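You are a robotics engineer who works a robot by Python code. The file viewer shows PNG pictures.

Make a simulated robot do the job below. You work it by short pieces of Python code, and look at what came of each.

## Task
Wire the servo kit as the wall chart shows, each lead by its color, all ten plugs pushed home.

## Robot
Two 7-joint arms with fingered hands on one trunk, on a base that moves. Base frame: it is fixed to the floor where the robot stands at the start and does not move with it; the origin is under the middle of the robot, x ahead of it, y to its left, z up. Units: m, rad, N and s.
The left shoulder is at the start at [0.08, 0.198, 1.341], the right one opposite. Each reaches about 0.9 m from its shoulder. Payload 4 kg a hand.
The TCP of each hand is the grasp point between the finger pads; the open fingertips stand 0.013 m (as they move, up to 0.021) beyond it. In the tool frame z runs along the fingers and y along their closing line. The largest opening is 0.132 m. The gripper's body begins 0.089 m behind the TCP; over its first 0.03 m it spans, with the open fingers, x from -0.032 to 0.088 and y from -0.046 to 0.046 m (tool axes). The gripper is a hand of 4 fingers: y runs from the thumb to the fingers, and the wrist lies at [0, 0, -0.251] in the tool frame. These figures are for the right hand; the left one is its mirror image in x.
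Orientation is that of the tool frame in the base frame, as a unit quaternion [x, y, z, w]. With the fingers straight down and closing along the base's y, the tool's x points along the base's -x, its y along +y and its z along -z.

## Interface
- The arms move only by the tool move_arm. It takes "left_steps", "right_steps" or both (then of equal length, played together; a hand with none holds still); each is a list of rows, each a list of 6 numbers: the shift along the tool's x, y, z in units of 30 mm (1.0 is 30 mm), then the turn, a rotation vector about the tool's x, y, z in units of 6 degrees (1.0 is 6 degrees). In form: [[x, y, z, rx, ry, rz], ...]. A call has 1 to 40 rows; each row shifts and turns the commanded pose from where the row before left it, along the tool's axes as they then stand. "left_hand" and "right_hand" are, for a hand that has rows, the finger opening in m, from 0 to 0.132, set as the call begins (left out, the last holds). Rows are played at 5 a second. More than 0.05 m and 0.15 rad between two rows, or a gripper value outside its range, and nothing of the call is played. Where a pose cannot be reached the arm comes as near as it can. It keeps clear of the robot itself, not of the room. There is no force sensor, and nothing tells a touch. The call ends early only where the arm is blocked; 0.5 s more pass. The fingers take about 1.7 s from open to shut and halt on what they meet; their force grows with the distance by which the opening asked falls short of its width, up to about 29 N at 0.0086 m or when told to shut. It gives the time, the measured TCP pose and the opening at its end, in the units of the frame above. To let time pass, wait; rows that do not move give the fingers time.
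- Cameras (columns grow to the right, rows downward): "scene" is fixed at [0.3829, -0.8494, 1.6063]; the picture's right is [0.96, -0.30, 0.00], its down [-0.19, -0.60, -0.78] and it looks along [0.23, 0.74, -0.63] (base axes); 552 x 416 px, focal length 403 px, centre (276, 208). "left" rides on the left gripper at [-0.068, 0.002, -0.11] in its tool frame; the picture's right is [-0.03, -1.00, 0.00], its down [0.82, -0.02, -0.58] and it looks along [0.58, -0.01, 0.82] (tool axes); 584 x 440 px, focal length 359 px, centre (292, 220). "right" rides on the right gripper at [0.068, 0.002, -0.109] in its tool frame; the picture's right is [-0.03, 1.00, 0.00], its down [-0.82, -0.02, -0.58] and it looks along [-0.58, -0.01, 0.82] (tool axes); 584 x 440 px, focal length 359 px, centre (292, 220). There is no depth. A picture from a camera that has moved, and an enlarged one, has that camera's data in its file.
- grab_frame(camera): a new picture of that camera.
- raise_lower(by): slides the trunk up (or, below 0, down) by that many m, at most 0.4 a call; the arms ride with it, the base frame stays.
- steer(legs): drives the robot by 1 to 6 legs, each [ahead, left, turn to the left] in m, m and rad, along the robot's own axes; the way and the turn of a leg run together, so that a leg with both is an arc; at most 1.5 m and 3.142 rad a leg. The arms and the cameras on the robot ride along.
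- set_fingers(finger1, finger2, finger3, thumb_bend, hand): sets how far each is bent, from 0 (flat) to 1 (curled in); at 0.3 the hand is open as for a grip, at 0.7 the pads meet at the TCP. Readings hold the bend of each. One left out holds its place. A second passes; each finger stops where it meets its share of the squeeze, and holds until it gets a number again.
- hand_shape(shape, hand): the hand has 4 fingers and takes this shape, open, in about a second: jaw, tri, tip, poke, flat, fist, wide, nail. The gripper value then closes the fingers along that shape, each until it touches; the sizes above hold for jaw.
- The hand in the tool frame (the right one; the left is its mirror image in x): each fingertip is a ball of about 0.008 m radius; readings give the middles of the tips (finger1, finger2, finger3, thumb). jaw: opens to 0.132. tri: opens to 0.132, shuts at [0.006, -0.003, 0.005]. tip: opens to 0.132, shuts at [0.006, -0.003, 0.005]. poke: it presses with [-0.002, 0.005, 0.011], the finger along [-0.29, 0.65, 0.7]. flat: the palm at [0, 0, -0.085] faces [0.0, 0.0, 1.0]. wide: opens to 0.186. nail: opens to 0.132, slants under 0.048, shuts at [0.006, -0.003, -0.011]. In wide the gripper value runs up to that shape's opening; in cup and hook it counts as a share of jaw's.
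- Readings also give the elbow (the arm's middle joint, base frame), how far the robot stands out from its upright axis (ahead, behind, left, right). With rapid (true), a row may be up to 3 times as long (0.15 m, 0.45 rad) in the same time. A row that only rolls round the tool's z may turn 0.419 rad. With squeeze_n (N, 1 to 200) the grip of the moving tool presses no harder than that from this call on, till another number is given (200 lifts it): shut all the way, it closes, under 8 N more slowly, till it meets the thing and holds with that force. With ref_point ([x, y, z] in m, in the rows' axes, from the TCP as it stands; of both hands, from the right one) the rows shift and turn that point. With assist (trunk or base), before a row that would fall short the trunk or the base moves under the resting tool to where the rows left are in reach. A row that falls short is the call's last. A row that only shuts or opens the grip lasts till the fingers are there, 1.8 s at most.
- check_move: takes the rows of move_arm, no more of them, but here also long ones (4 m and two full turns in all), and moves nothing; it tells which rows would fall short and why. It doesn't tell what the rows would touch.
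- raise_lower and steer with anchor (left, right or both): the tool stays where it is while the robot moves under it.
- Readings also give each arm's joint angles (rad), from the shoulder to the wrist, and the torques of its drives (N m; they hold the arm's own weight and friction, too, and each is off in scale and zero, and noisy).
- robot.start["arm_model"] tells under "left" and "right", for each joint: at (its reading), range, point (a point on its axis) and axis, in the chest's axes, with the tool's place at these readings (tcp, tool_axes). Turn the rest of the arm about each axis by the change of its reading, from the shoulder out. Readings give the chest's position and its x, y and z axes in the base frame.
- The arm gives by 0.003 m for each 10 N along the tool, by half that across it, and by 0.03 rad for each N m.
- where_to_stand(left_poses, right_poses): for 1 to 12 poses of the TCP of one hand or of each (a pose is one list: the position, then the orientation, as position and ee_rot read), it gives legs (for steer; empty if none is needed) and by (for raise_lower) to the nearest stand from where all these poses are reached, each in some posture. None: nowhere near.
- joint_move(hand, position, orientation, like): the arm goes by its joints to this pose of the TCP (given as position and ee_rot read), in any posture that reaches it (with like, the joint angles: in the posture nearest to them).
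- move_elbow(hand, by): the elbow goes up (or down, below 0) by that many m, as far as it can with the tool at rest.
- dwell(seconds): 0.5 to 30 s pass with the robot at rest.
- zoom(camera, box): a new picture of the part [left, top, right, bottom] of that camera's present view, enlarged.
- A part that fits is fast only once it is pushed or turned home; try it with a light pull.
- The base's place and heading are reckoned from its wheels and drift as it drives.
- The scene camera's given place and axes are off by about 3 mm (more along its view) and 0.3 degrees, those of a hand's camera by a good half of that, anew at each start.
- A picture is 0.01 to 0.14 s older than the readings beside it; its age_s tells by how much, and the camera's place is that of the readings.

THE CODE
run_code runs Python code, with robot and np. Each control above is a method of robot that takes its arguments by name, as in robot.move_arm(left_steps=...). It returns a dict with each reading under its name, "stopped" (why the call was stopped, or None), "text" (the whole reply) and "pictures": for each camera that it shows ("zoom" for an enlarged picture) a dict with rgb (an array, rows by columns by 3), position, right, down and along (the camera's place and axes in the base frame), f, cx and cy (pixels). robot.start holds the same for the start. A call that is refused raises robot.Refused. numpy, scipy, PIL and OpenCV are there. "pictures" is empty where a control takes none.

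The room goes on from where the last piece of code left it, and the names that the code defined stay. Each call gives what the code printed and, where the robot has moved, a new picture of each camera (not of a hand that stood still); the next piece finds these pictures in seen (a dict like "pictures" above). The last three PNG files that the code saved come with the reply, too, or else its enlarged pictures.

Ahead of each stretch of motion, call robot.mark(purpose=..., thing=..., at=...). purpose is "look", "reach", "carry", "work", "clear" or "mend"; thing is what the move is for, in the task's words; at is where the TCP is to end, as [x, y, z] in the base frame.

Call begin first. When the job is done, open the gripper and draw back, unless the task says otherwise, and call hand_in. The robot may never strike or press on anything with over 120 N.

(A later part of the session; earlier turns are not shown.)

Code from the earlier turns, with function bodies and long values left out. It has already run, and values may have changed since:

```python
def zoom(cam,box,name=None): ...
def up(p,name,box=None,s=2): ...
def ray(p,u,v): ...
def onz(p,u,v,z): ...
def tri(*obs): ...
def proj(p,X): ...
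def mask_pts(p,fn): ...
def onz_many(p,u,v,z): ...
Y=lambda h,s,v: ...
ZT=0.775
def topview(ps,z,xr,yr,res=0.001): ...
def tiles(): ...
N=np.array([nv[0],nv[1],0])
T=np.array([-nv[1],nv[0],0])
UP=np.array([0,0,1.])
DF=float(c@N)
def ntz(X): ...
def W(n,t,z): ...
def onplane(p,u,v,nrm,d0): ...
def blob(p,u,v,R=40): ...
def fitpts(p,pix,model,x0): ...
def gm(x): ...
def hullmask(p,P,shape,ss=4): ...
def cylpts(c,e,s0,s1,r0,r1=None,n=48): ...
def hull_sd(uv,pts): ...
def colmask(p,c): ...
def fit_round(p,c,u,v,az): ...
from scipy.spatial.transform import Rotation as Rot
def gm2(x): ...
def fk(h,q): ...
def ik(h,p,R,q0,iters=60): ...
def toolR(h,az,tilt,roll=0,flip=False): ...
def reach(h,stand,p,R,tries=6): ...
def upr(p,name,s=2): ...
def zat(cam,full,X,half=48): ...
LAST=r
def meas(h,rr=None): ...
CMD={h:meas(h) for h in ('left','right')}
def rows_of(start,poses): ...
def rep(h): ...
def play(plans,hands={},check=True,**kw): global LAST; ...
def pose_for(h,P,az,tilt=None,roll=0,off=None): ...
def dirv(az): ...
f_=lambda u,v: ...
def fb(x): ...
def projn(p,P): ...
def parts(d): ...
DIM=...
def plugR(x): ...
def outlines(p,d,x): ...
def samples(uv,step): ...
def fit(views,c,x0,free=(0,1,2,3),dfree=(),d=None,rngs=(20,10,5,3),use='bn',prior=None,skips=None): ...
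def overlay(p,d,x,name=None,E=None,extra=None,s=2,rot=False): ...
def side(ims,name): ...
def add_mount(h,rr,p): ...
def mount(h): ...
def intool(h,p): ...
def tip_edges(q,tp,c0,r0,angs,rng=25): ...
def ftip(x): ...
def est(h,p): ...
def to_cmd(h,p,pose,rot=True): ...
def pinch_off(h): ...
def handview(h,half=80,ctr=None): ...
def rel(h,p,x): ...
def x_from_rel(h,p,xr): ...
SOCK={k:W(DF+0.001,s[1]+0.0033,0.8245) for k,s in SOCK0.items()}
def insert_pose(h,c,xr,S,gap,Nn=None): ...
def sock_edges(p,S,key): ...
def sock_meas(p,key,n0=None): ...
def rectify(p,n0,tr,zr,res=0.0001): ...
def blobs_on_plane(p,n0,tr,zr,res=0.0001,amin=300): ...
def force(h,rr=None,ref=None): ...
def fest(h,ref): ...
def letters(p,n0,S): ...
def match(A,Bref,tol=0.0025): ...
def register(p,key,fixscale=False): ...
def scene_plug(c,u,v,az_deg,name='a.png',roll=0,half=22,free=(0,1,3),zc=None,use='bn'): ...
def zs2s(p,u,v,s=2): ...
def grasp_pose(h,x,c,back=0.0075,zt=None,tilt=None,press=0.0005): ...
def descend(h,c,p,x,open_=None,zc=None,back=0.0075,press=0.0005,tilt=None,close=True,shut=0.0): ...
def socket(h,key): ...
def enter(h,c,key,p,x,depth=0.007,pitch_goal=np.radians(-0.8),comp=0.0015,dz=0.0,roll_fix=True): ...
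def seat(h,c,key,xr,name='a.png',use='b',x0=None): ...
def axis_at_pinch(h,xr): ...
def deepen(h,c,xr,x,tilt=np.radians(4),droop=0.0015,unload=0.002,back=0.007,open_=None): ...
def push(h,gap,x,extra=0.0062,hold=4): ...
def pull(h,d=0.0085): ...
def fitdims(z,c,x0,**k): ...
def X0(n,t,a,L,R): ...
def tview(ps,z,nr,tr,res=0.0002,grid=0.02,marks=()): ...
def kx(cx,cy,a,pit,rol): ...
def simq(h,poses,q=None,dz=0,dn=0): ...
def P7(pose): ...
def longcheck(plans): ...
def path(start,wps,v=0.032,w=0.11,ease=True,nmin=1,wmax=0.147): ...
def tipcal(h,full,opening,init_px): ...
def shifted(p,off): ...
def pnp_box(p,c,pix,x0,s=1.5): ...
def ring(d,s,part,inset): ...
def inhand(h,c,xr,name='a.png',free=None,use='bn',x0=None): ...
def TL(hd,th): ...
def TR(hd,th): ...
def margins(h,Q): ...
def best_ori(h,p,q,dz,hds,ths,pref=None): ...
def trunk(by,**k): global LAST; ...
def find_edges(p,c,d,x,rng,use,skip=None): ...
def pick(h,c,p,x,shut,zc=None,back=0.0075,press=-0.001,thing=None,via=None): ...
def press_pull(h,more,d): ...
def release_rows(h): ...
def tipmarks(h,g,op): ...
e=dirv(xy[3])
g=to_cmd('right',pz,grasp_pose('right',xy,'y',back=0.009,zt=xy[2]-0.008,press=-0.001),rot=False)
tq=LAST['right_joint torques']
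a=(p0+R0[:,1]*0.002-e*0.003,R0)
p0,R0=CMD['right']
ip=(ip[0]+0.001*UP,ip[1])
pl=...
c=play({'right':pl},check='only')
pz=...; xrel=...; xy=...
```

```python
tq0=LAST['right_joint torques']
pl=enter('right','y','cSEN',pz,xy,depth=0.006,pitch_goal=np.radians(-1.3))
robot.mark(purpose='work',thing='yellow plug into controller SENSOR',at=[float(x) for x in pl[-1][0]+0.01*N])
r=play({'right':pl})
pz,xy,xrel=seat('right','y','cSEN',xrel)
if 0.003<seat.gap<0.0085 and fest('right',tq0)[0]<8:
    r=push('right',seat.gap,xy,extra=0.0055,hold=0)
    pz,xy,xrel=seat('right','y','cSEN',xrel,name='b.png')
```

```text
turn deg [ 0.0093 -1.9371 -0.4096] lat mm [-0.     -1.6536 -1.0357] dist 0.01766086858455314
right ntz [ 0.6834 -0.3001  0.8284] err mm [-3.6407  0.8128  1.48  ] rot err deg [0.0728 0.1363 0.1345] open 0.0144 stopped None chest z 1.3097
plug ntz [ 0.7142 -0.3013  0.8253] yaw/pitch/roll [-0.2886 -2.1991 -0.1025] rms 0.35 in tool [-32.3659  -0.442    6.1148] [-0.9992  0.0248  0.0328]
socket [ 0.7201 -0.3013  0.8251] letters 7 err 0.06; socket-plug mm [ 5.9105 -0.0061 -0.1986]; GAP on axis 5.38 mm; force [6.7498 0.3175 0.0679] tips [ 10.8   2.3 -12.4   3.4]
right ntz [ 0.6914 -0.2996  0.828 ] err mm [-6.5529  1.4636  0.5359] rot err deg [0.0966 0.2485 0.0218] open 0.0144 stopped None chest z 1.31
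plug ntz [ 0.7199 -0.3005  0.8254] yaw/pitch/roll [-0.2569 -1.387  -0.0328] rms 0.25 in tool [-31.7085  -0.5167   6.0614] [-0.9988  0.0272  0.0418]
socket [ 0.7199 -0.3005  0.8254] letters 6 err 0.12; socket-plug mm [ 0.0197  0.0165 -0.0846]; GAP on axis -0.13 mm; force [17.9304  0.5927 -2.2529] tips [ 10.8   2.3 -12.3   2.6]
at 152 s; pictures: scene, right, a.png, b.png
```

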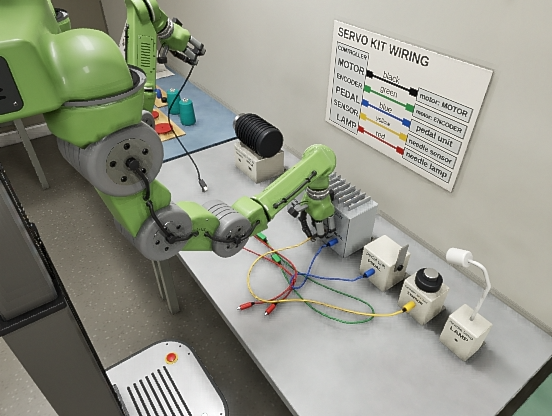

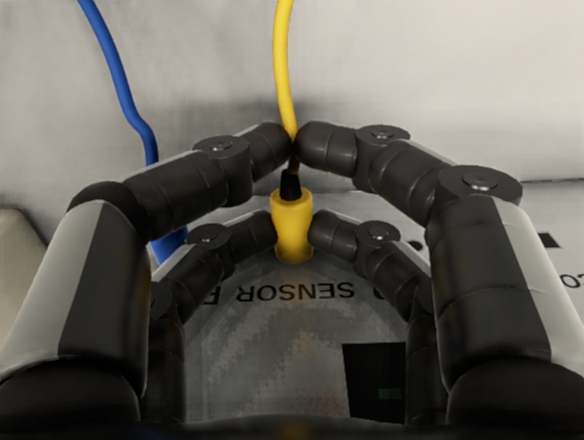

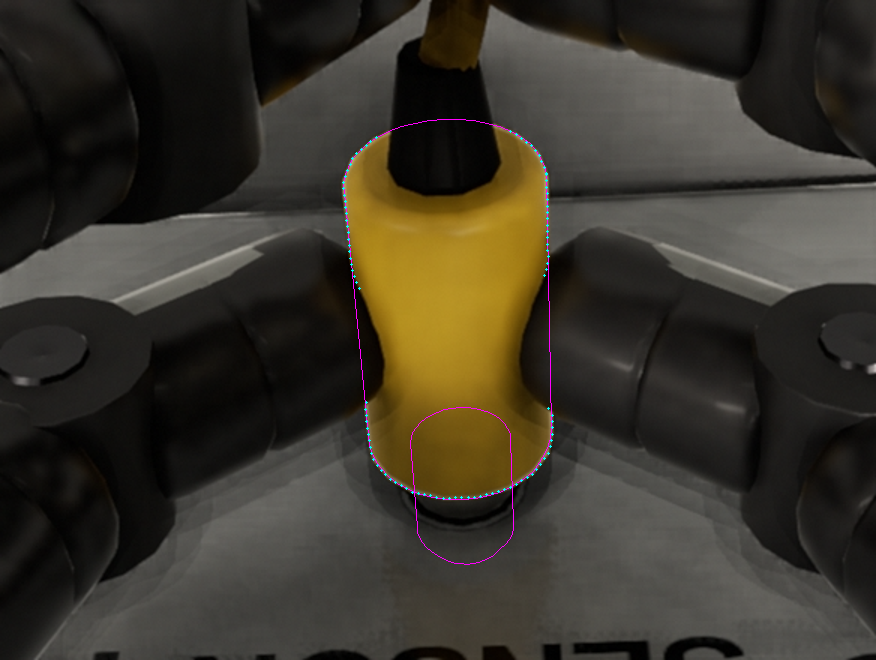

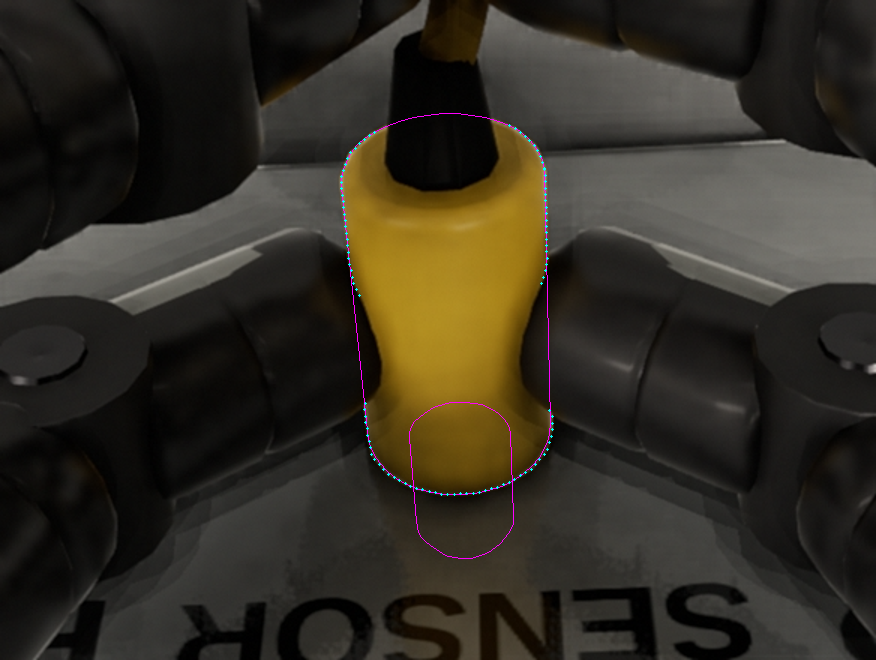

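```python
r=pull('right',0.0092)
pz,xy,xrel=seat('right','y','cSEN',xrel)
pp=zoom('scene',[205,215,365,335]); up(pp,'b.png')
```

```text
right ntz [ 0.6893 -0.3011  0.8284] err mm [ 0.5626 -0.0579  0.9359] rot err deg [ 0.0131 -0.2019  0.1326] open 0.0144 stopped None chest z 1.3093
plug ntz [ 0.7199 -0.3006  0.8249] yaw/pitch/roll [-0.1653 -1.0784 -0.0515] rms 0.25 in tool [-32.721   -0.3886   6.6416] [-0.9981  0.0262  0.0558]
socket [ 0.72   -0.3006  0.8248] letters 6 err 0.12; socket-plug mm [ 0.1053 -0.0018 -0.1843]; GAP on axis -0.13 mm; force [ 0.2961 -0.1922 -0.1868] tips [ 10.8   2.3 -12.3   2.6]
at 153 s; pictures: scene, a.png, b.png
```

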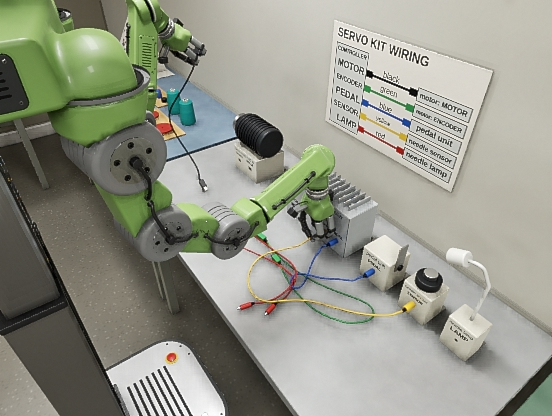

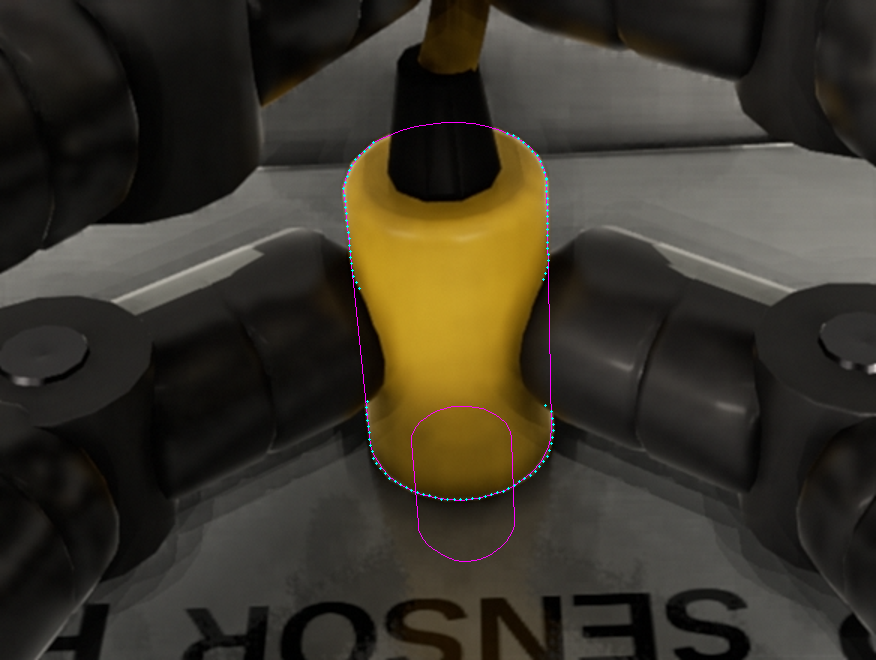

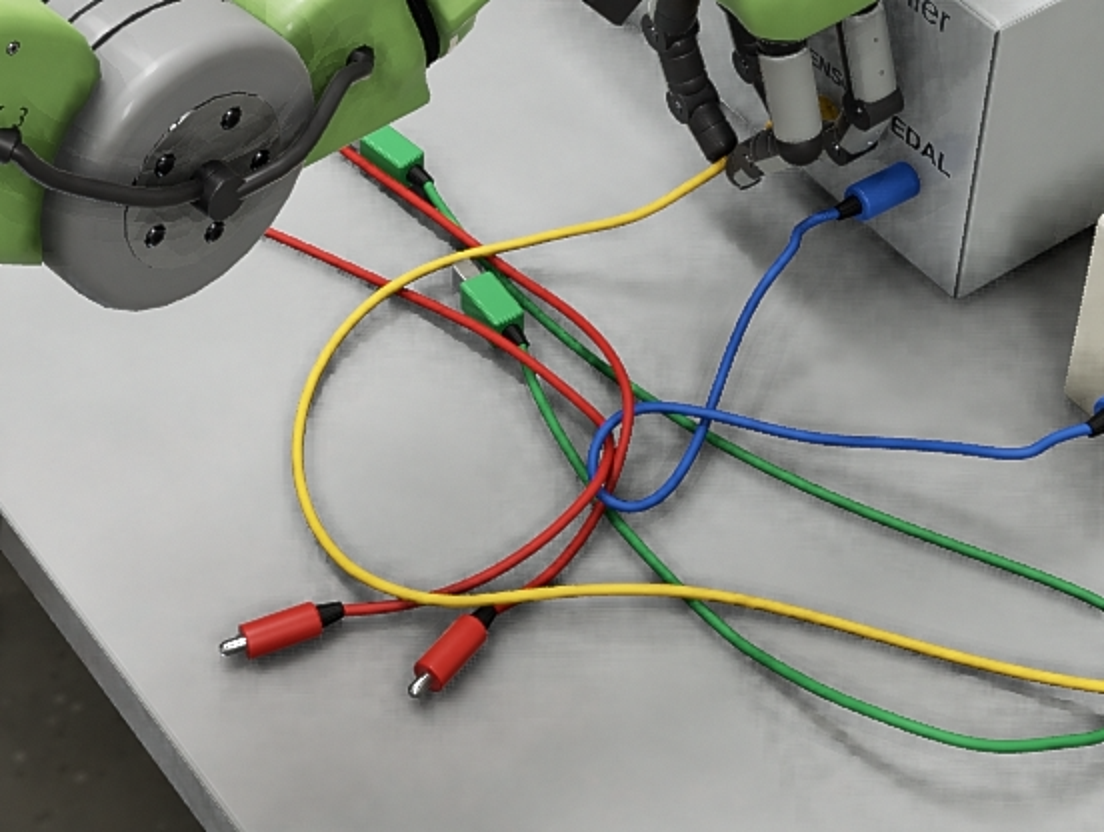

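```python
r=pull('right',0.0018) if False else play({'right':[(CMD['right'][0]-0.0019*N,CMD['right'][1])]})
pz,xy,xrel=seat('right','y','cSEN',xrel)
xrk=(np.array([0.0389,-0.0013,0.0058]),Rot.from_euler('ZYX',[-0.05,-0.047,np.pi-0.05]).as_matrix())
pzl,xk,xrk=inhand('left','k',xrk,name='b.png'); print(axis_at_pinch('left',xrk))
```

```text
right ntz [ 0.6889 -0.3013  0.8288] err mm [ 2.0835 -0.2483  1.3359] rot err deg [ 0.0086 -0.2054  0.2627] open 0.0144 stopped None chest z 1.3097
plug ntz [ 0.7193 -0.3003  0.8242] yaw/pitch/roll [ 0.2054 -0.4897 -0.101 ] rms 0.26 in tool [-33.0868  -0.3056   7.1364] [-0.9974  0.0285  0.066 ]
socket [ 0.7213 -0.3002  0.8223] letters 7 err 0.54; socket-plug mm [ 2.0201  0.0927 -1.8446]; GAP on axis 0.16 mm; force [-6.2022 -0.4199  1.9839] tips [ 10.8   2.3 -13.2   3.4]
plug ntz [0.678  0.3062 1.1939] yaw/pitch/roll [ 26.5143 -42.1266  -0.8489] rms 0.19 in tool [38.5748 -0.4563  6.2254] [ 0.9986 -0.0175  0.0496]
(array([ 0.018 , -0.0001,  0.0052]), np.float64(0.02060327596350326))
at 154 s; pictures: scene, a.png, b.png
```

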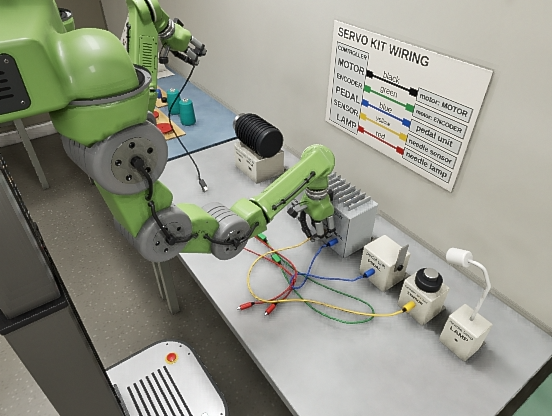

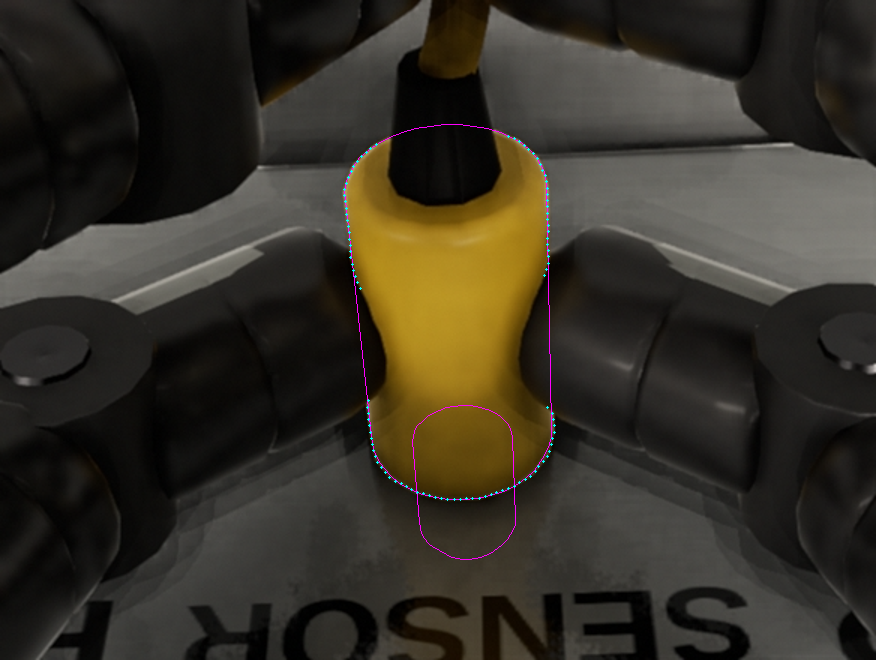

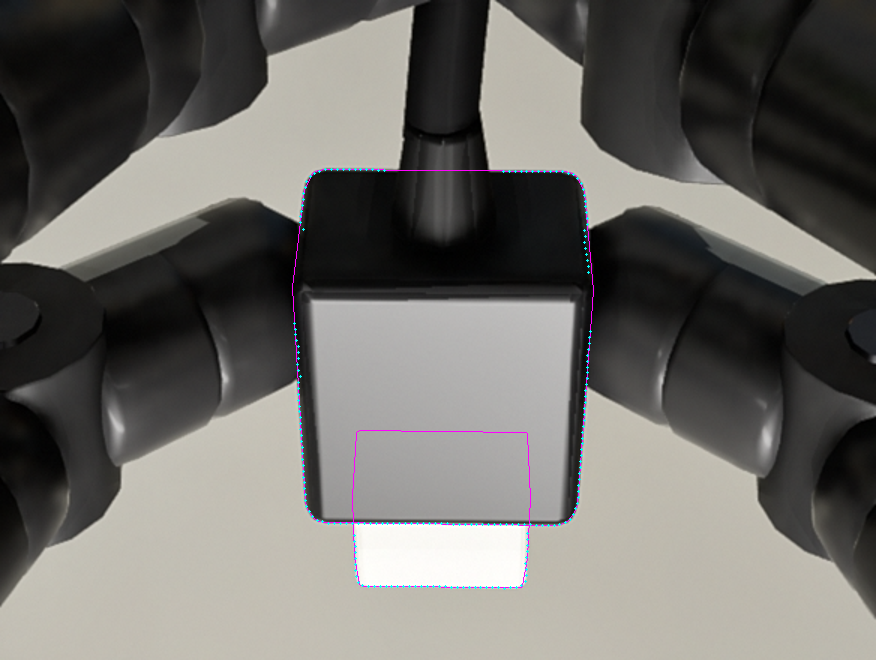

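```python
pm=zoom('scene',[215,105,305,190]); 
# pixels from the earlier enlargement of the same box
print('base back corner',ntz(onz(pm,393,333,ZT)),ntz(onplane(pm,393,222,T,0.0585)))
nb=ntz(onz(pm,393,333,ZT))[0]; nc=(nb+DF)/2
cap=onplane(pm,330,190,N,nc); print('cap centre',ntz(cap))
tc=ntz(cap)[1]
for u,v in [(268,215),(390,170),(340,115),(310,260)]: print(ntz(onplane(pm,u,v,T,tc)))
# rib silhouette: distance of grazing rays from the axis
for u,v in [(176,176),(215,215),(250,238),(240,42),(300,75),(345,105)]:
    o,d=ray(pm,u,v); w=np.cross(d,T); w/=np.linalg.norm(w); print(round(abs((o-cap)@w),4),end=' ')
```

```text
base back corner [0.8373 0.0601 0.775 ] [0.8346 0.0585 0.8728]
cap centre [0.7775 0.0553 0.9195]
[0.7262 0.0553 0.9174]
[0.8289 0.0553 0.9183]
[0.7863 0.0553 0.9742]
[0.7599 0.0553 0.8695]
0.0572 0.0622 0.0598 0.0499 0.0539 0.0538
at 154 s; pictures: 350_zoom.png
```

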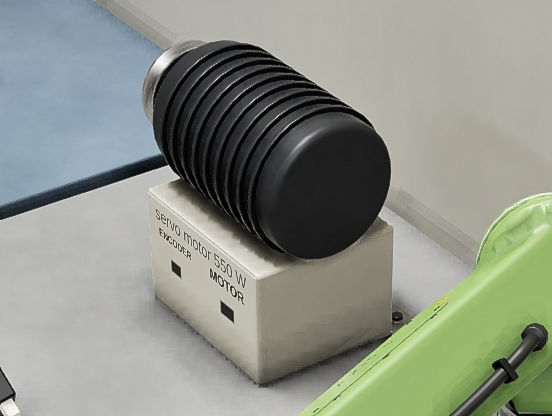

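```python
rr_,upw=release_rows('right')
parkR=(W(0.24,-0.78,0.93),TR(-35,0))
plR=rr_+path(rr_[-1],[upw,(W(0.60,-0.45,0.92),TR(-10,0)),(W(0.47,-0.68,0.93),TR(-25,0)),parkR],v=0.036)
ip=insert_pose('left','k',xrk,SOCK['mMOT'],0.012+0.016)
st=(W(0.625,0.135,0.885),ip[1])
plL=path(CMD['left'],[(W(0.63,0.26,1.07),TL(15,30)),(W(0.62,0.20,0.96),TL(6,14)),st],v=0.022)
c=play({'right':plR,'left':plL},check='only')
if 'every row' in c['text']:
    robot.mark(purpose='carry',thing='plug of the black lead',at=[float(x) for x in st[0]])
    r=play({'right':plR,'left':plL},{'right':0.025})
    pp=zoom('scene',[150,130,320,260]); up(pp,'b.png')
```

```text
26 every row is in reach
left fingertips at the last pose, as now bent (base frame): [[0.536, 0.317, 0.881], [0.574, 0.315, 0.883], [0.565, 0.345, 0.883], [0.534, 0.324, 0.88]]
right fingertips at the last pose, as now bent (base frame): [[0.457, -0.651, 0.929], [0.492, -0.659, 0.927], [0.486, -0.682, 0.926], [0.452, -0.667, 0.928]]
right ntz [ 0.24   -0.7783  0.9316] err mm [-0.0494  1.7061  1.6   ] rot err deg [-0.1538 -0.051  -0.357 ] open 0.0246 stopped None chest z 1.3099
left ntz [0.6276 0.1351 0.8867] err mm [2.5724 0.1429 1.7   ] rot err deg [-0.023  -0.2275  0.2626] open 0.0006 stopped None chest z 1.3099
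at 160 s; pictures: scene, right, left, b.png
```

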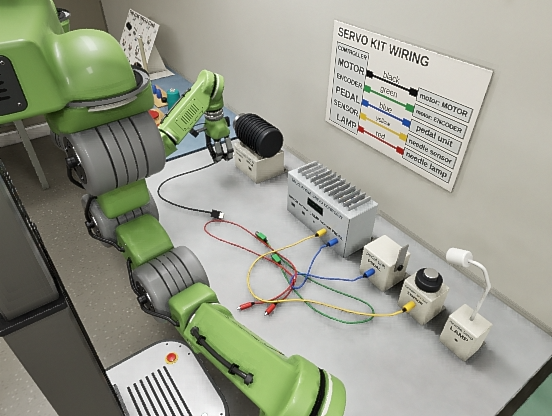

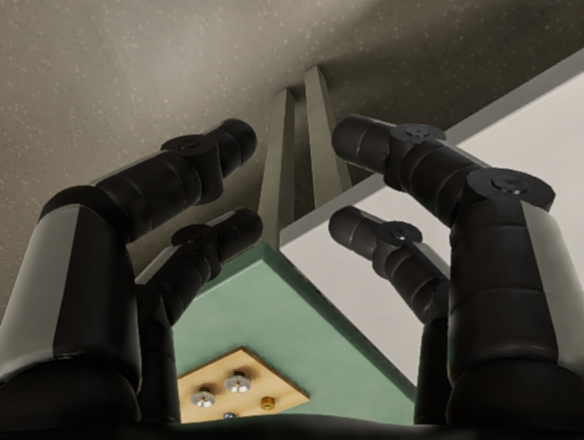

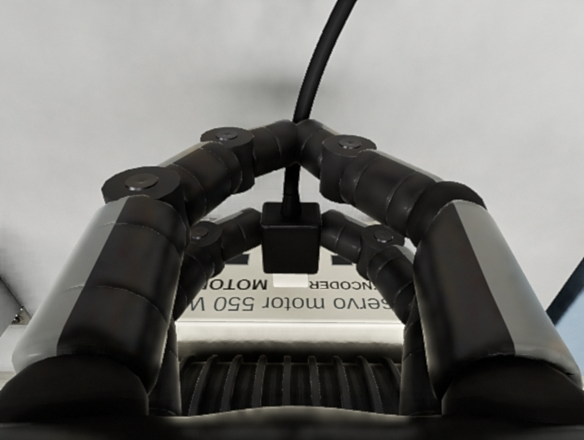

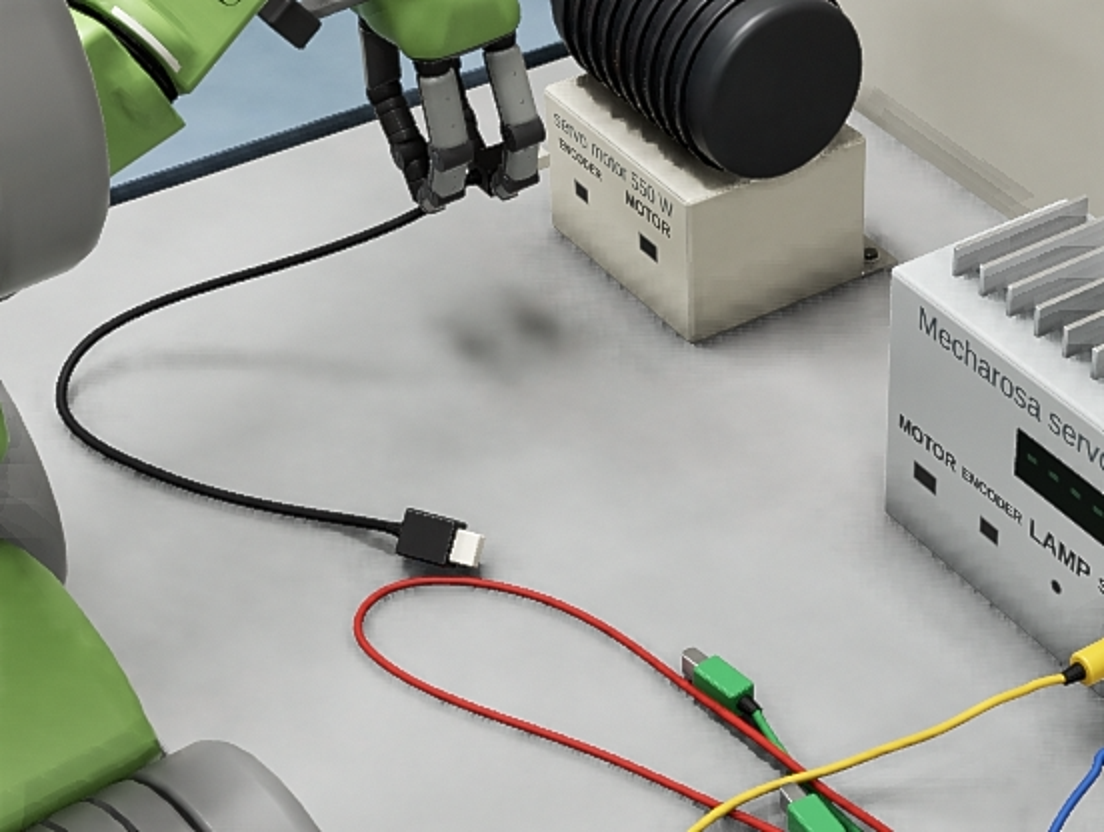

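```python
ip=insert_pose('left','k',xrk,SOCK['mMOT'],0.012+0.018)
pl=path(CMD['left'],[(ip[0]+0.012*UP-0.012*N+0.004*T,ip[1]),ip],v=0.018)
robot.mark(purpose='carry',thing='plug of the black lead',at=[float(x) for x in ip[0]])
r=play({'left':pl})
pz,xk,xrk=inhand('left','k',xrk)
P_,R_=est('left',pz); SOCK['mMOT']=SOCK['mMOT']+(P_-meas('left')[0])
S=socket('left','mMOT'); print(ntz(S-xk[:3]-plugR(xk)[:,0]*0.012)*1000)
pp=zoom('scene',[150,130,320,260]); up(pp,'b.png',s=1.5)
```

```text
left ntz [0.6539 0.0987 0.8303] err mm [ 2.4841 -1.2359  1.7957] rot err deg [ 0.1312 -0.0217  0.1525] open 0.0006 stopped None chest z 1.3105
plug ntz [0.6943 0.0983 0.8205] yaw/pitch/roll [ 0.4001 -0.4333  0.2141] rms 0.28 in tool [39.237  -0.4755  6.93  ] [ 0.9988 -0.0214  0.044 ]
mMOT socket [0.7202 0.0981 0.8227] size [17.1192 10.0033] letters 4 of 5 k 0.9932 k_disc 0.9894 res 0.10200312665281479
[13.844  -0.3166  2.1072]
at 162 s; pictures: scene, left, a.png, b.png
```

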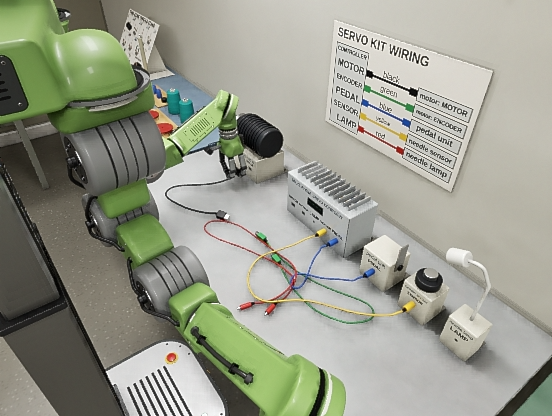

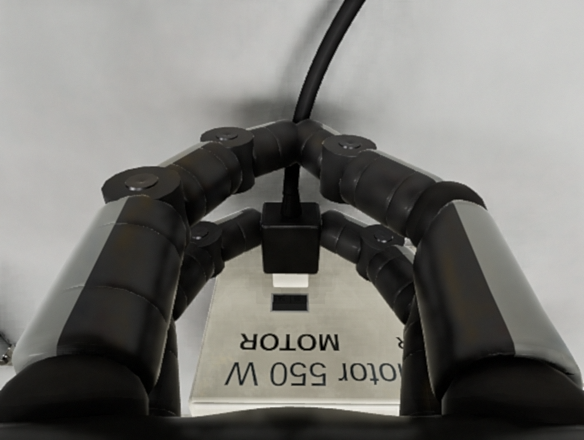

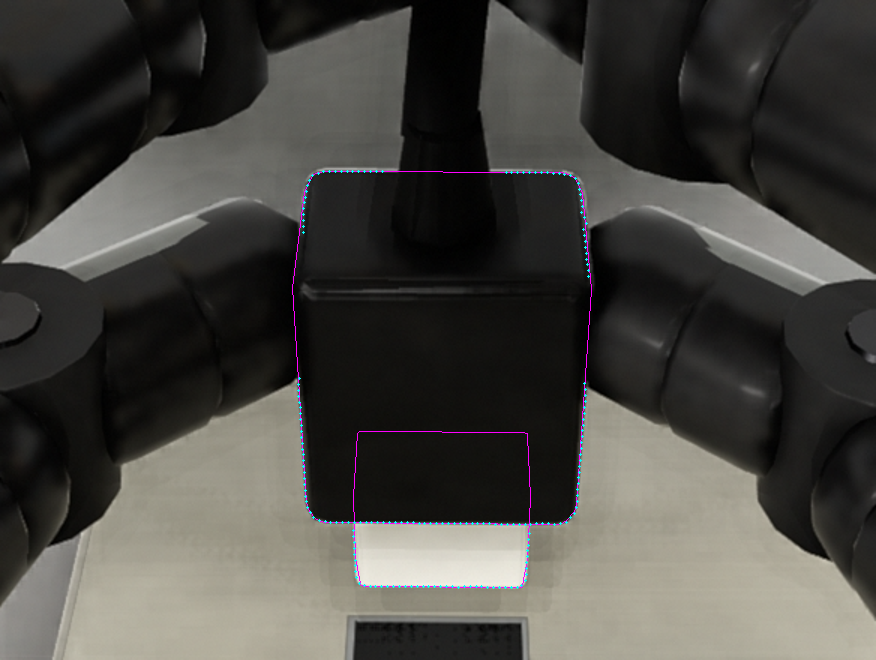

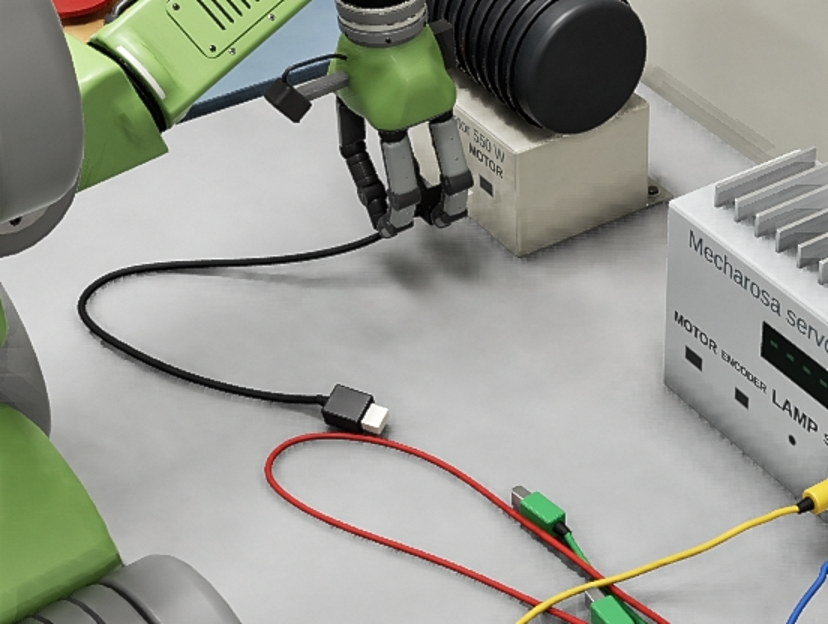

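```python
tq0=LAST['left_joint torques']
pl=enter('left','k','mMOT',pz,xk,depth=0.005,pitch_goal=np.radians(-0.8),dz=-0.0003)
robot.mark(purpose='work',thing='black plug into motor MOTOR',at=[float(x) for x in pl[-1][0]+0.01*N])
r=play({'left':pl})
pz,xk,xrk=seat('left','k','mMOT',xrk)
```

```text
turn deg [-0.2128 -0.3674 -0.4024] lat mm [-0.     -0.3166  1.8072] dist 0.013843991140201418
left ntz [0.6731 0.0981 0.8314] err mm [ 1.3644 -1.8661  1.42  ] rot err deg [0.068  0.0429 0.2092] open 0.0006 stopped None chest z 1.3089
plug ntz [0.7136 0.0983 0.8203] yaw/pitch/roll [0.3096 2.1176 0.2695] rms 0.23 in tool [39.2282 -0.6559  8.3003] [ 0.9954 -0.028   0.092 ]
socket [0.7208 0.0981 0.822 ] letters 5 err 0.03; socket-plug mm [ 7.1802 -0.2195  1.6972]; GAP on axis 9.25 mm; force [ 3.2875 -0.5113  0.8912] tips [ 16.2   5.5 -15.5   5.1]
at 163 s; pictures: scene, left, a.png
```

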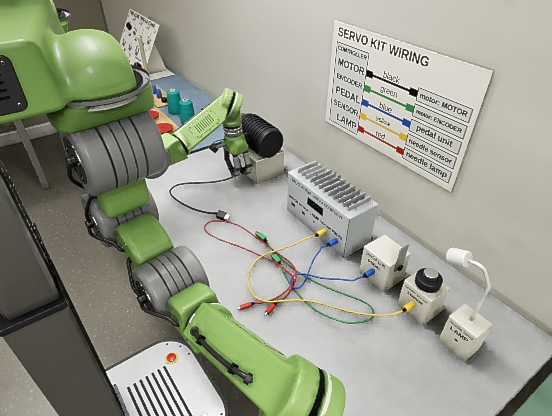

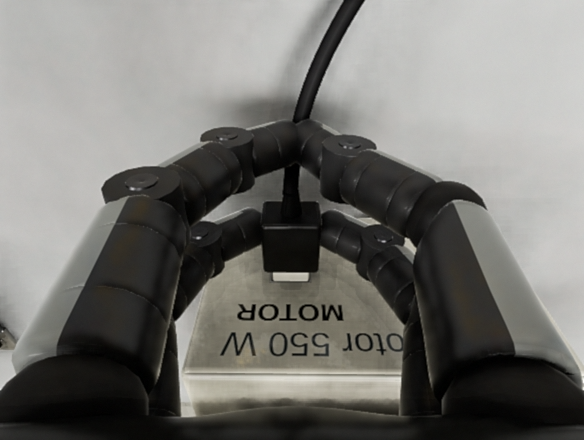

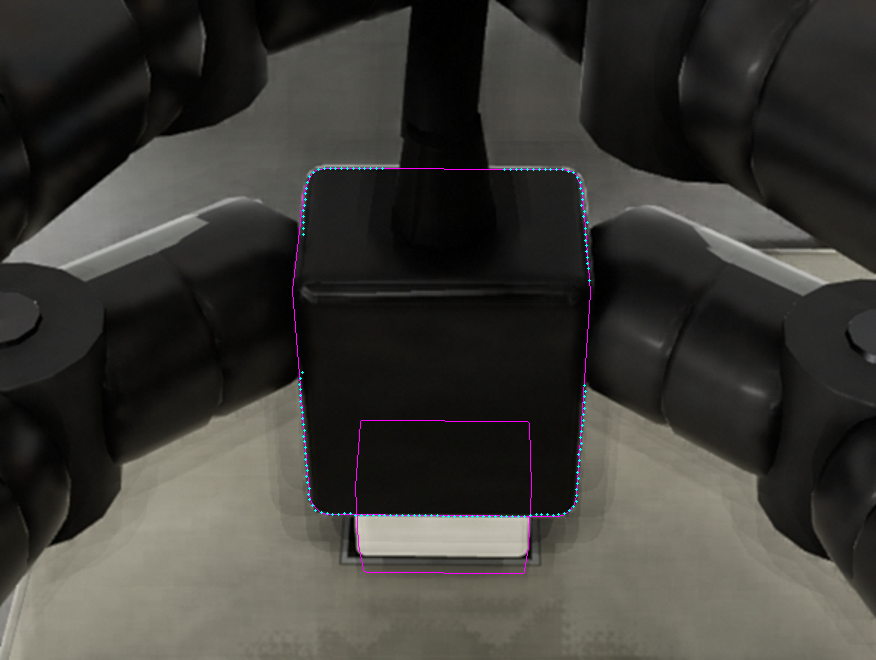

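```python
p0,R0=CMD['left']
r=play({'left':[(p0+N*s-UP*u,R0) for s,u in ((0.001,0.0011),(0.003,0.0014),(0.0055,0.0014))]})
pz,xk,xrk=seat('left','k','mMOT',xrk)
```

```text
left ntz [0.6763 0.0994 0.8296] err mm [-0.9755 -0.5957  1.02  ] rot err deg [0.068  0.0429 0.2092] open 0.0006 stopped None chest z 1.3095
plug ntz [0.7174 0.099  0.8207] yaw/pitch/roll [-0.2038 -1.6765 -0.0158] rms 0.24 in tool [39.3413 -0.2525  7.4894] [ 0.9995 -0.0186  0.0257]
socket [0.7203 0.0988 0.823 ] letters 5 err 0.07; socket-plug mm [ 2.8918 -0.1893  2.336 ]; GAP on axis 5.06 mm; force [10.0115  1.2004 -1.8539] tips [ 17.2   5.2 -15.5   5.1]
at 165 s; pictures: scene, left, a.png
```

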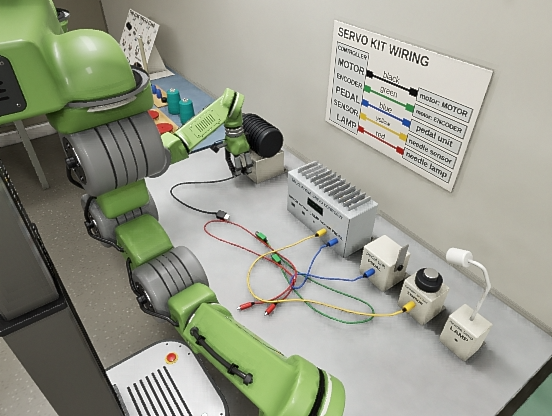

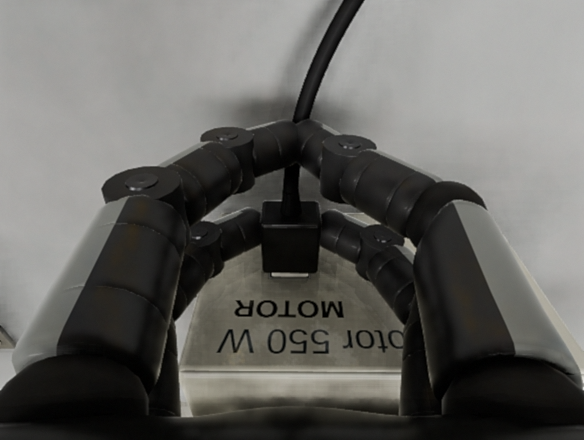

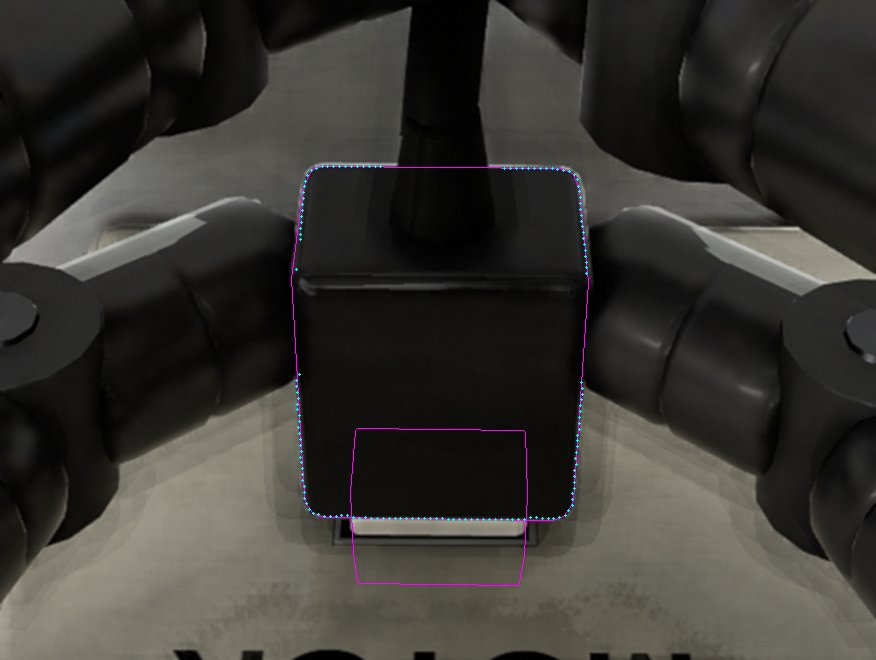

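```python
p0,R0=CMD['left']
r=play({'left':[(p0+N*s+UP*u,R0) for s,u in ((0.002,0.0004),(0.0045,0.0005),(0.007,0.0005),(0.009,0.0005))]})
pz,xk,xrk=seat('left','k','mMOT',xrk)
```

```text
left ntz [0.6816 0.0993 0.8297] err mm [-4.726  -0.6498  0.62  ] rot err deg [-0.1381  0.1951  0.2026] open 0.0006 stopped None chest z 1.3105
plug ntz [0.7235 0.098  0.8206] yaw/pitch/roll [ 0.3946 -3.399  -0.093 ] rms 0.35 in tool [39.2694 -0.4223  7.6517] [ 0.9996 -0.0261 -0.0088]
socket [0.7205 0.0978 0.8232] letters 5 err 0.05; socket-plug mm [-3.0239 -0.1844  2.6415]; GAP on axis -0.40 mm; force [17.7532  0.7718 -2.4325] tips [ 17.2   5.2 -15.5   5.1]
at 169 s; pictures: scene, left, a.png
```

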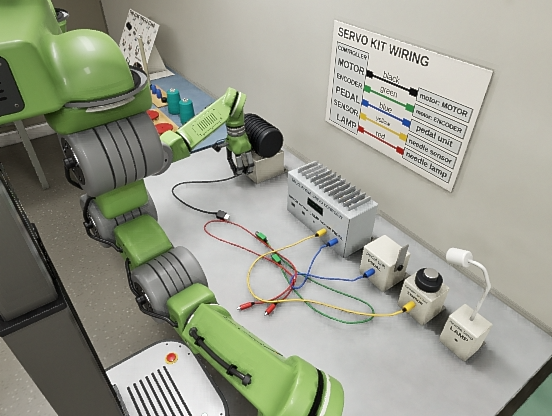

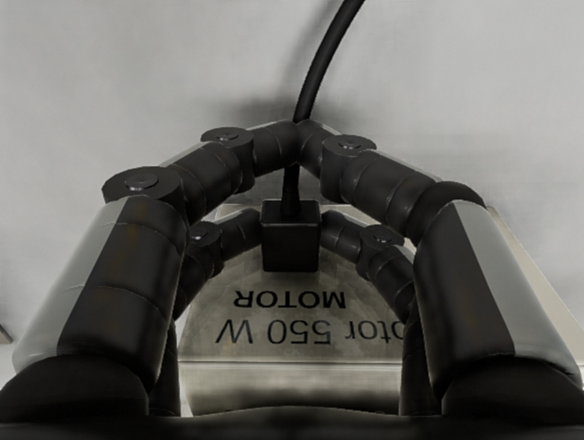

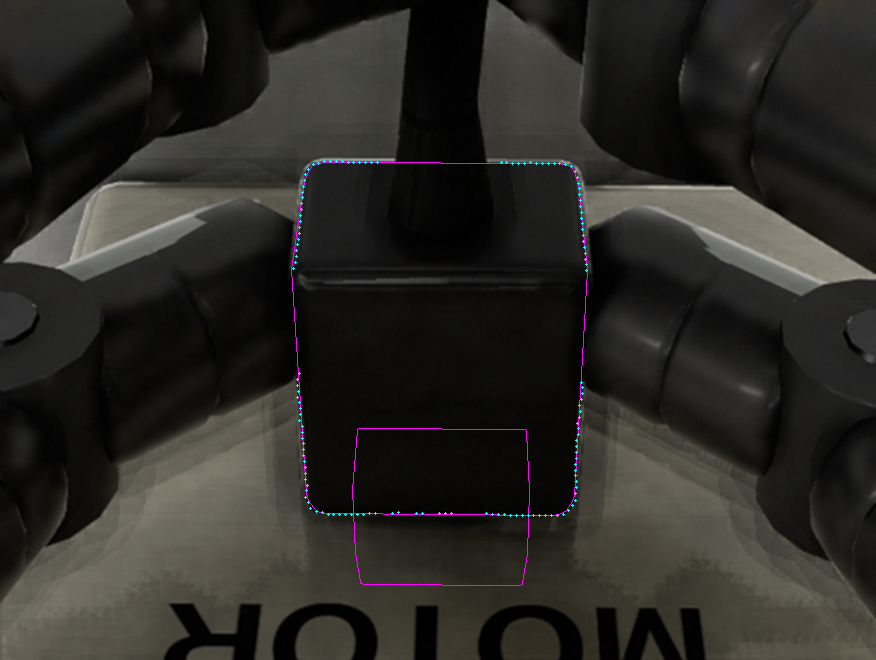

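```python
p0,R0=CMD['left']
r=play({'left':[(p0+N*0.0015+0.0004*UP,R0)]})
pz,xk,xrk=seat('left','k','mMOT',xrk)
r=pull('left',0.0112)
pz,xk,xrk=seat('left','k','mMOT',xrk)
pp=zoom('scene',[190,192,250,237]); up(pp,'b.png')
```

```text
left ntz [0.6817 0.0993 0.8296] err mm [-6.0362 -0.7127  0.12  ] rot err deg [-0.1412  0.1962  0.3159] open 0.0006 stopped None chest z 1.3106
plug ntz [0.7236 0.0979 0.8206] yaw/pitch/roll [ 0.3547 -4.0108 -0.2458] rms 0.39 in tool [39.1962 -0.3883  7.5501] [ 0.9995 -0.0243 -0.0203]
socket [0.7205 0.0978 0.8233] letters 5 err 0.05; socket-plug mm [-3.0889 -0.1544  2.6508]; GAP on axis -0.45 mm; force [23.9864  0.0054 -6.1932] tips [ 17.2   5.2 -15.5   5.1]
left ntz [0.6824 0.0969 0.8298] err mm [ 5.8636 -3.0515  0.32  ] rot err deg [ 0.0319 -0.184   0.096 ] open 0.0006 stopped None chest z 1.31
plug ntz [0.724  0.0986 0.8208] yaw/pitch/roll [ 0.4027 -0.9156 -0.3599] rms 0.38 in tool [39.9993 -0.5951  8.6179] [ 0.9988 -0.0273  0.0416]
socket [0.7213 0.0985 0.8233] letters 5 err 0.08; socket-plug mm [-2.6215 -0.1535  2.5478]; GAP on axis -0.06 mm; force [-7.6417  0.0635  6.406 ] tips [ 17.2   5.2 -15.5   5.1]
at 170 s; pictures: scene, a.png, b.png
```

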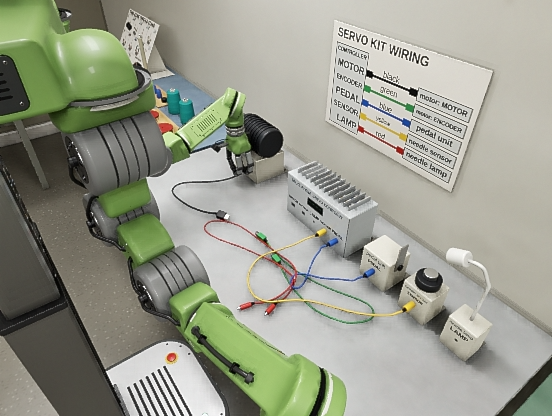

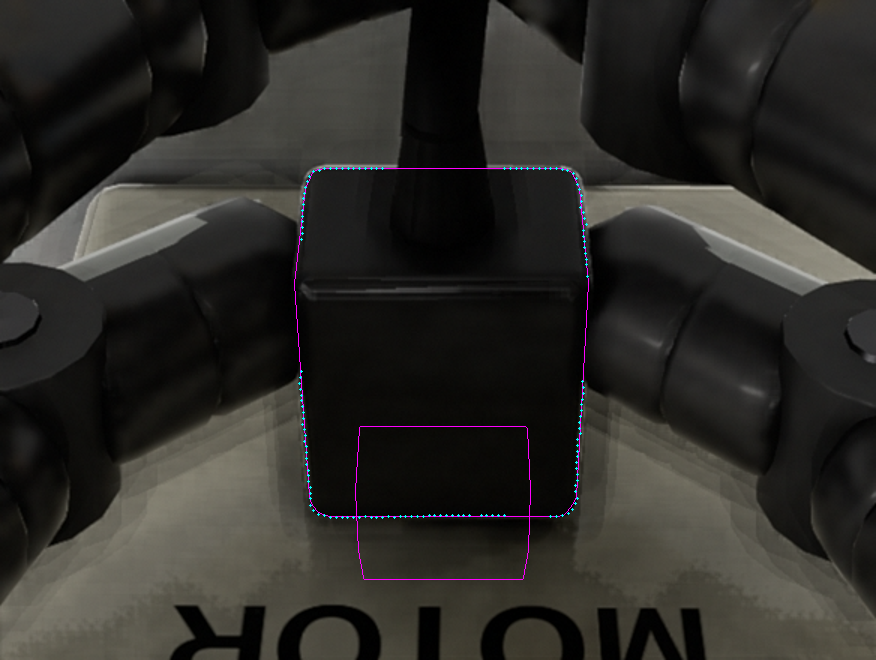

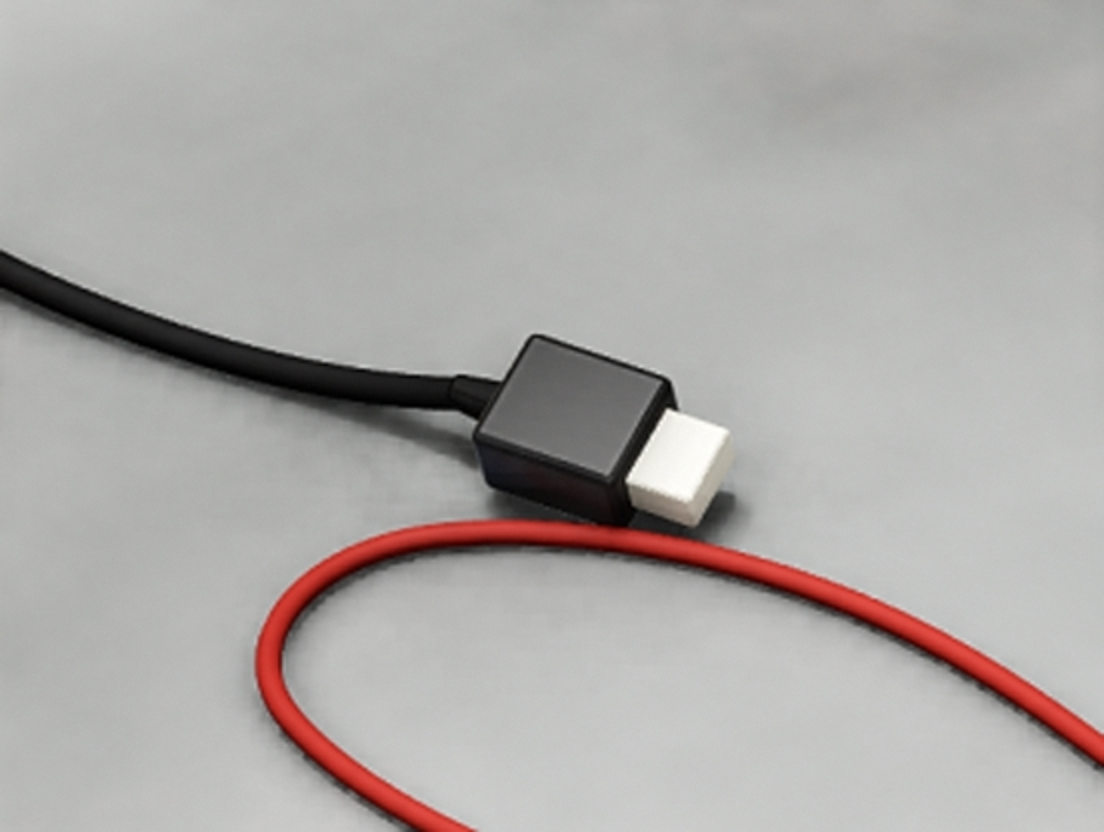

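```python
print(DIM)
print({k:np.round(ntz(v),4) for k,v in SOCK.items()})
print(ntz(CMD['left'][0]), ntz(meas('left')[0]))
```

```text
sv (r, name, key='zoom')
zoom (cam, box, name=None)
up (p, name, box=None, s=2)
ray (p, u, v)
onz (p, u, v, z)
tri (*obs)
proj (p, X)
mask_pts (p, fn)
onz_many (p, u, v, z)
Y (h, s, v)
topview (ps, z, xr, yr, res=0.001)
tiles ()
ntz (X)
W (n, t, z)
onplane (p, u, v, nrm, d0)
blob (p, u, v, R=40)
least_squares (fun, x0, jac='2-point', bounds=(-inf, inf), method='trf', ftol=1e-08, xtol=1e-08, gtol=1e-08, x_scale=None, loss='linear', f_scale=1.0, diff_step=None, tr_solver=None, tr_options=None, jac_sparsity=None, max_nfev=None, verbose=0, args=(), kwargs=None, callback=None, workers=None)
fitpts (p, pix, model, x0)
gm (x)
hullmask (p, P, shape, ss=4)
cylpts (c, e, s0, s1, r0, r1=None, n=48)
hull_sd (uv, pts)
colmask (p, c)
fit_round (p, c, u, v, az)
gm2 (x)
fk (h, q)
ik (h, p, R, q0, iters=60)
toolR (h, az, tilt, roll=0, flip=False)
reach (h, stand, p, R, tries=6)
upr (p, name, s=2)
zat (cam, full, X, half=48)
meas (h, rr=None)
path (start, wps, v=0.032, w=0.11, ease=True, nmin=1, wmax=0.147)
rows_of (start, poses)
rep (h)
play (plans, hands={}, check=True, **kw)
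pinch_off (h)
pose_for (h, P, az, tilt=None, roll=0, off=None)
dirv (az)
f_ (u, v)
fb (x)
projn (p, P)
ring (d, s, part, inset)
parts (d)
plugR (x)
outlines (p, d, x)
samples (uv, step)
find_edges (p, c, d, x, rng, use, skip=None)
fit (views, c, x0, free=(0, 1, 2, 3), dfree=(), d=None, rngs=(20, 10, 5, 3), use='bn', prior=None, skips=None)
overlay (p, d, x, name=None, E=None, extra=None, s=2, rot=False)
side (ims, name)
add_mount (h, rr, p)
mount (h)
intool (h, p)
tip_edges (q, tp, c0, r0, angs, rng=25)
ftip (x)
est (h, p)
to_cmd (h, p, pose, rot=True)
grasp_pose (h, x, c, back=0.0075, zt=None, tilt=None, press=0.0005)
handview (h, half=80, ctr=None)
rel (h, p, x)
x_from_rel (h, p, xr)
inhand (h, c, xr, name='a.png', free=None, use='bn', x0=None)
insert_pose (h, c, xr, S, gap, Nn=None)
sock_edges (p, S, key)
sock_meas (p, key, n0=None)
rectify (p, n0, tr, zr, res=0.0001)
blobs_on_plane (p, n0, tr, zr, res=0.0001, amin=300)
force (h, rr=None, ref=None)
fest (h, ref)
letters (p, n0, S)
match (A, Bref, tol=0.0025)
register (p, key, fixscale=False)
seat (h, c, key, xr, name='a.png', use='b', x0=None)
scene_plug (c, u, v, az_deg, name='a.png', roll=0, half=22, free=(0, 1, 3), zc=None, use='bn')
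zs2s (p, u, v, s=2)
look_plug (h, c, x, name='a.png', free=(0, 1, 2, 3), half=70, rngs=(30, 20, 10, 5, 3), use='bn')
descend (h, c, p, x, open_=None, zc=None, back=0.0075, press=0.0005, tilt=None, close=True, shut=0.0)
socket (h, key)
enter (h, c, key, p, x, depth=0.007, pitch_goal=np.float64(-0.013962634015954637), comp=0.0015, dz=0.0, roll_fix=True)
axis_at_pinch (h, xr)
deepen (h, c, xr, x, tilt=np.float64(0.06981317007977318), droop=0.0015, unload=0.002, back=0.007, open_=None)
push (h, gap, x, extra=0.0062, hold=4)
pull (h, d=0.0085)
fitdims (z, c, x0, **k)
X0 (n, t, a, L, R)
tview (ps, z, nr, tr, res=0.0002, grid=0.02, marks=())
kx (cx, cy, a, pit, rol)
simq (h, poses, q=None, dz=0, dn=0)
P7 (pose)
longcheck (plans)
tipcal (h, full, opening, init_px)
shifted (p, off)
pnp_box (p, c, pix, x0, s=1.5)
TL (hd, th)
TR (hd, th)
margins (h, Q)
best_ori (h, p, q, dz, hds, ths, pref=None)
trunk (by, **k)
pick (h, c, p, x, shut, zc=None, back=0.0075, press=-0.001, thing=None, via=None)
press_pull (h, more, d)
tipmarks (h, g, op)
{'b': {'R': 0.00786, 'L': 0.0283, 'r': 0.00437, 'ln': 0.01175}, 'y': {'R': 0.00786, 'L': 0.0283, 'r': 0.00437, 'ln': 0.01175}, 'r': {'R': 0.00636, 'L': 0.0283, 'r': 0.0027, 'ln': 0.0086, 'ch': 0.001, 'cl': 0.0015}, 'g': {'w': 0.016, 'h': 0.014, 'L': 0.0263, 'wn': 0.012, 'hn': 0.008, 'ln': 0.012}, 'k': {'w': 0.0239, 'h': 0.0168, 'L': 0.028, 'wn': 0.016, 'hn': 0.0088, 'ln': 0.012, 'f': 0.0018, 'ch': 0.0003, 'cl': 0.004}}
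{'mENC': array([0.7203, 0.1697, 0.8242]), 'mMOT': array([0.7202, 0.0981, 0.8227]), 'cMOT': array([ 0.7203, -0.1505,  0.8242]), 'cENC': array([ 0.7203, -0.2007,  0.8242]), 'cLAM': array([ 0.7203, -0.2506,  0.8242]), 'cSEN': array([ 0.7202, -0.3007,  0.824 ]), 'cPED': array([ 0.7201, -0.3509,  0.8241]), 'PED': array([ 0.7193, -0.4902,  0.8242]), 'SEN': array([ 0.7216, -0.6214,  0.8234]), 'LAM': array([ 0.7203, -0.7403,  0.8242])}
[0.6766 0.1    0.8295] [0.6824 0.0969 0.8298]
at 170 s; pictures: none, as the robot has not moved
```

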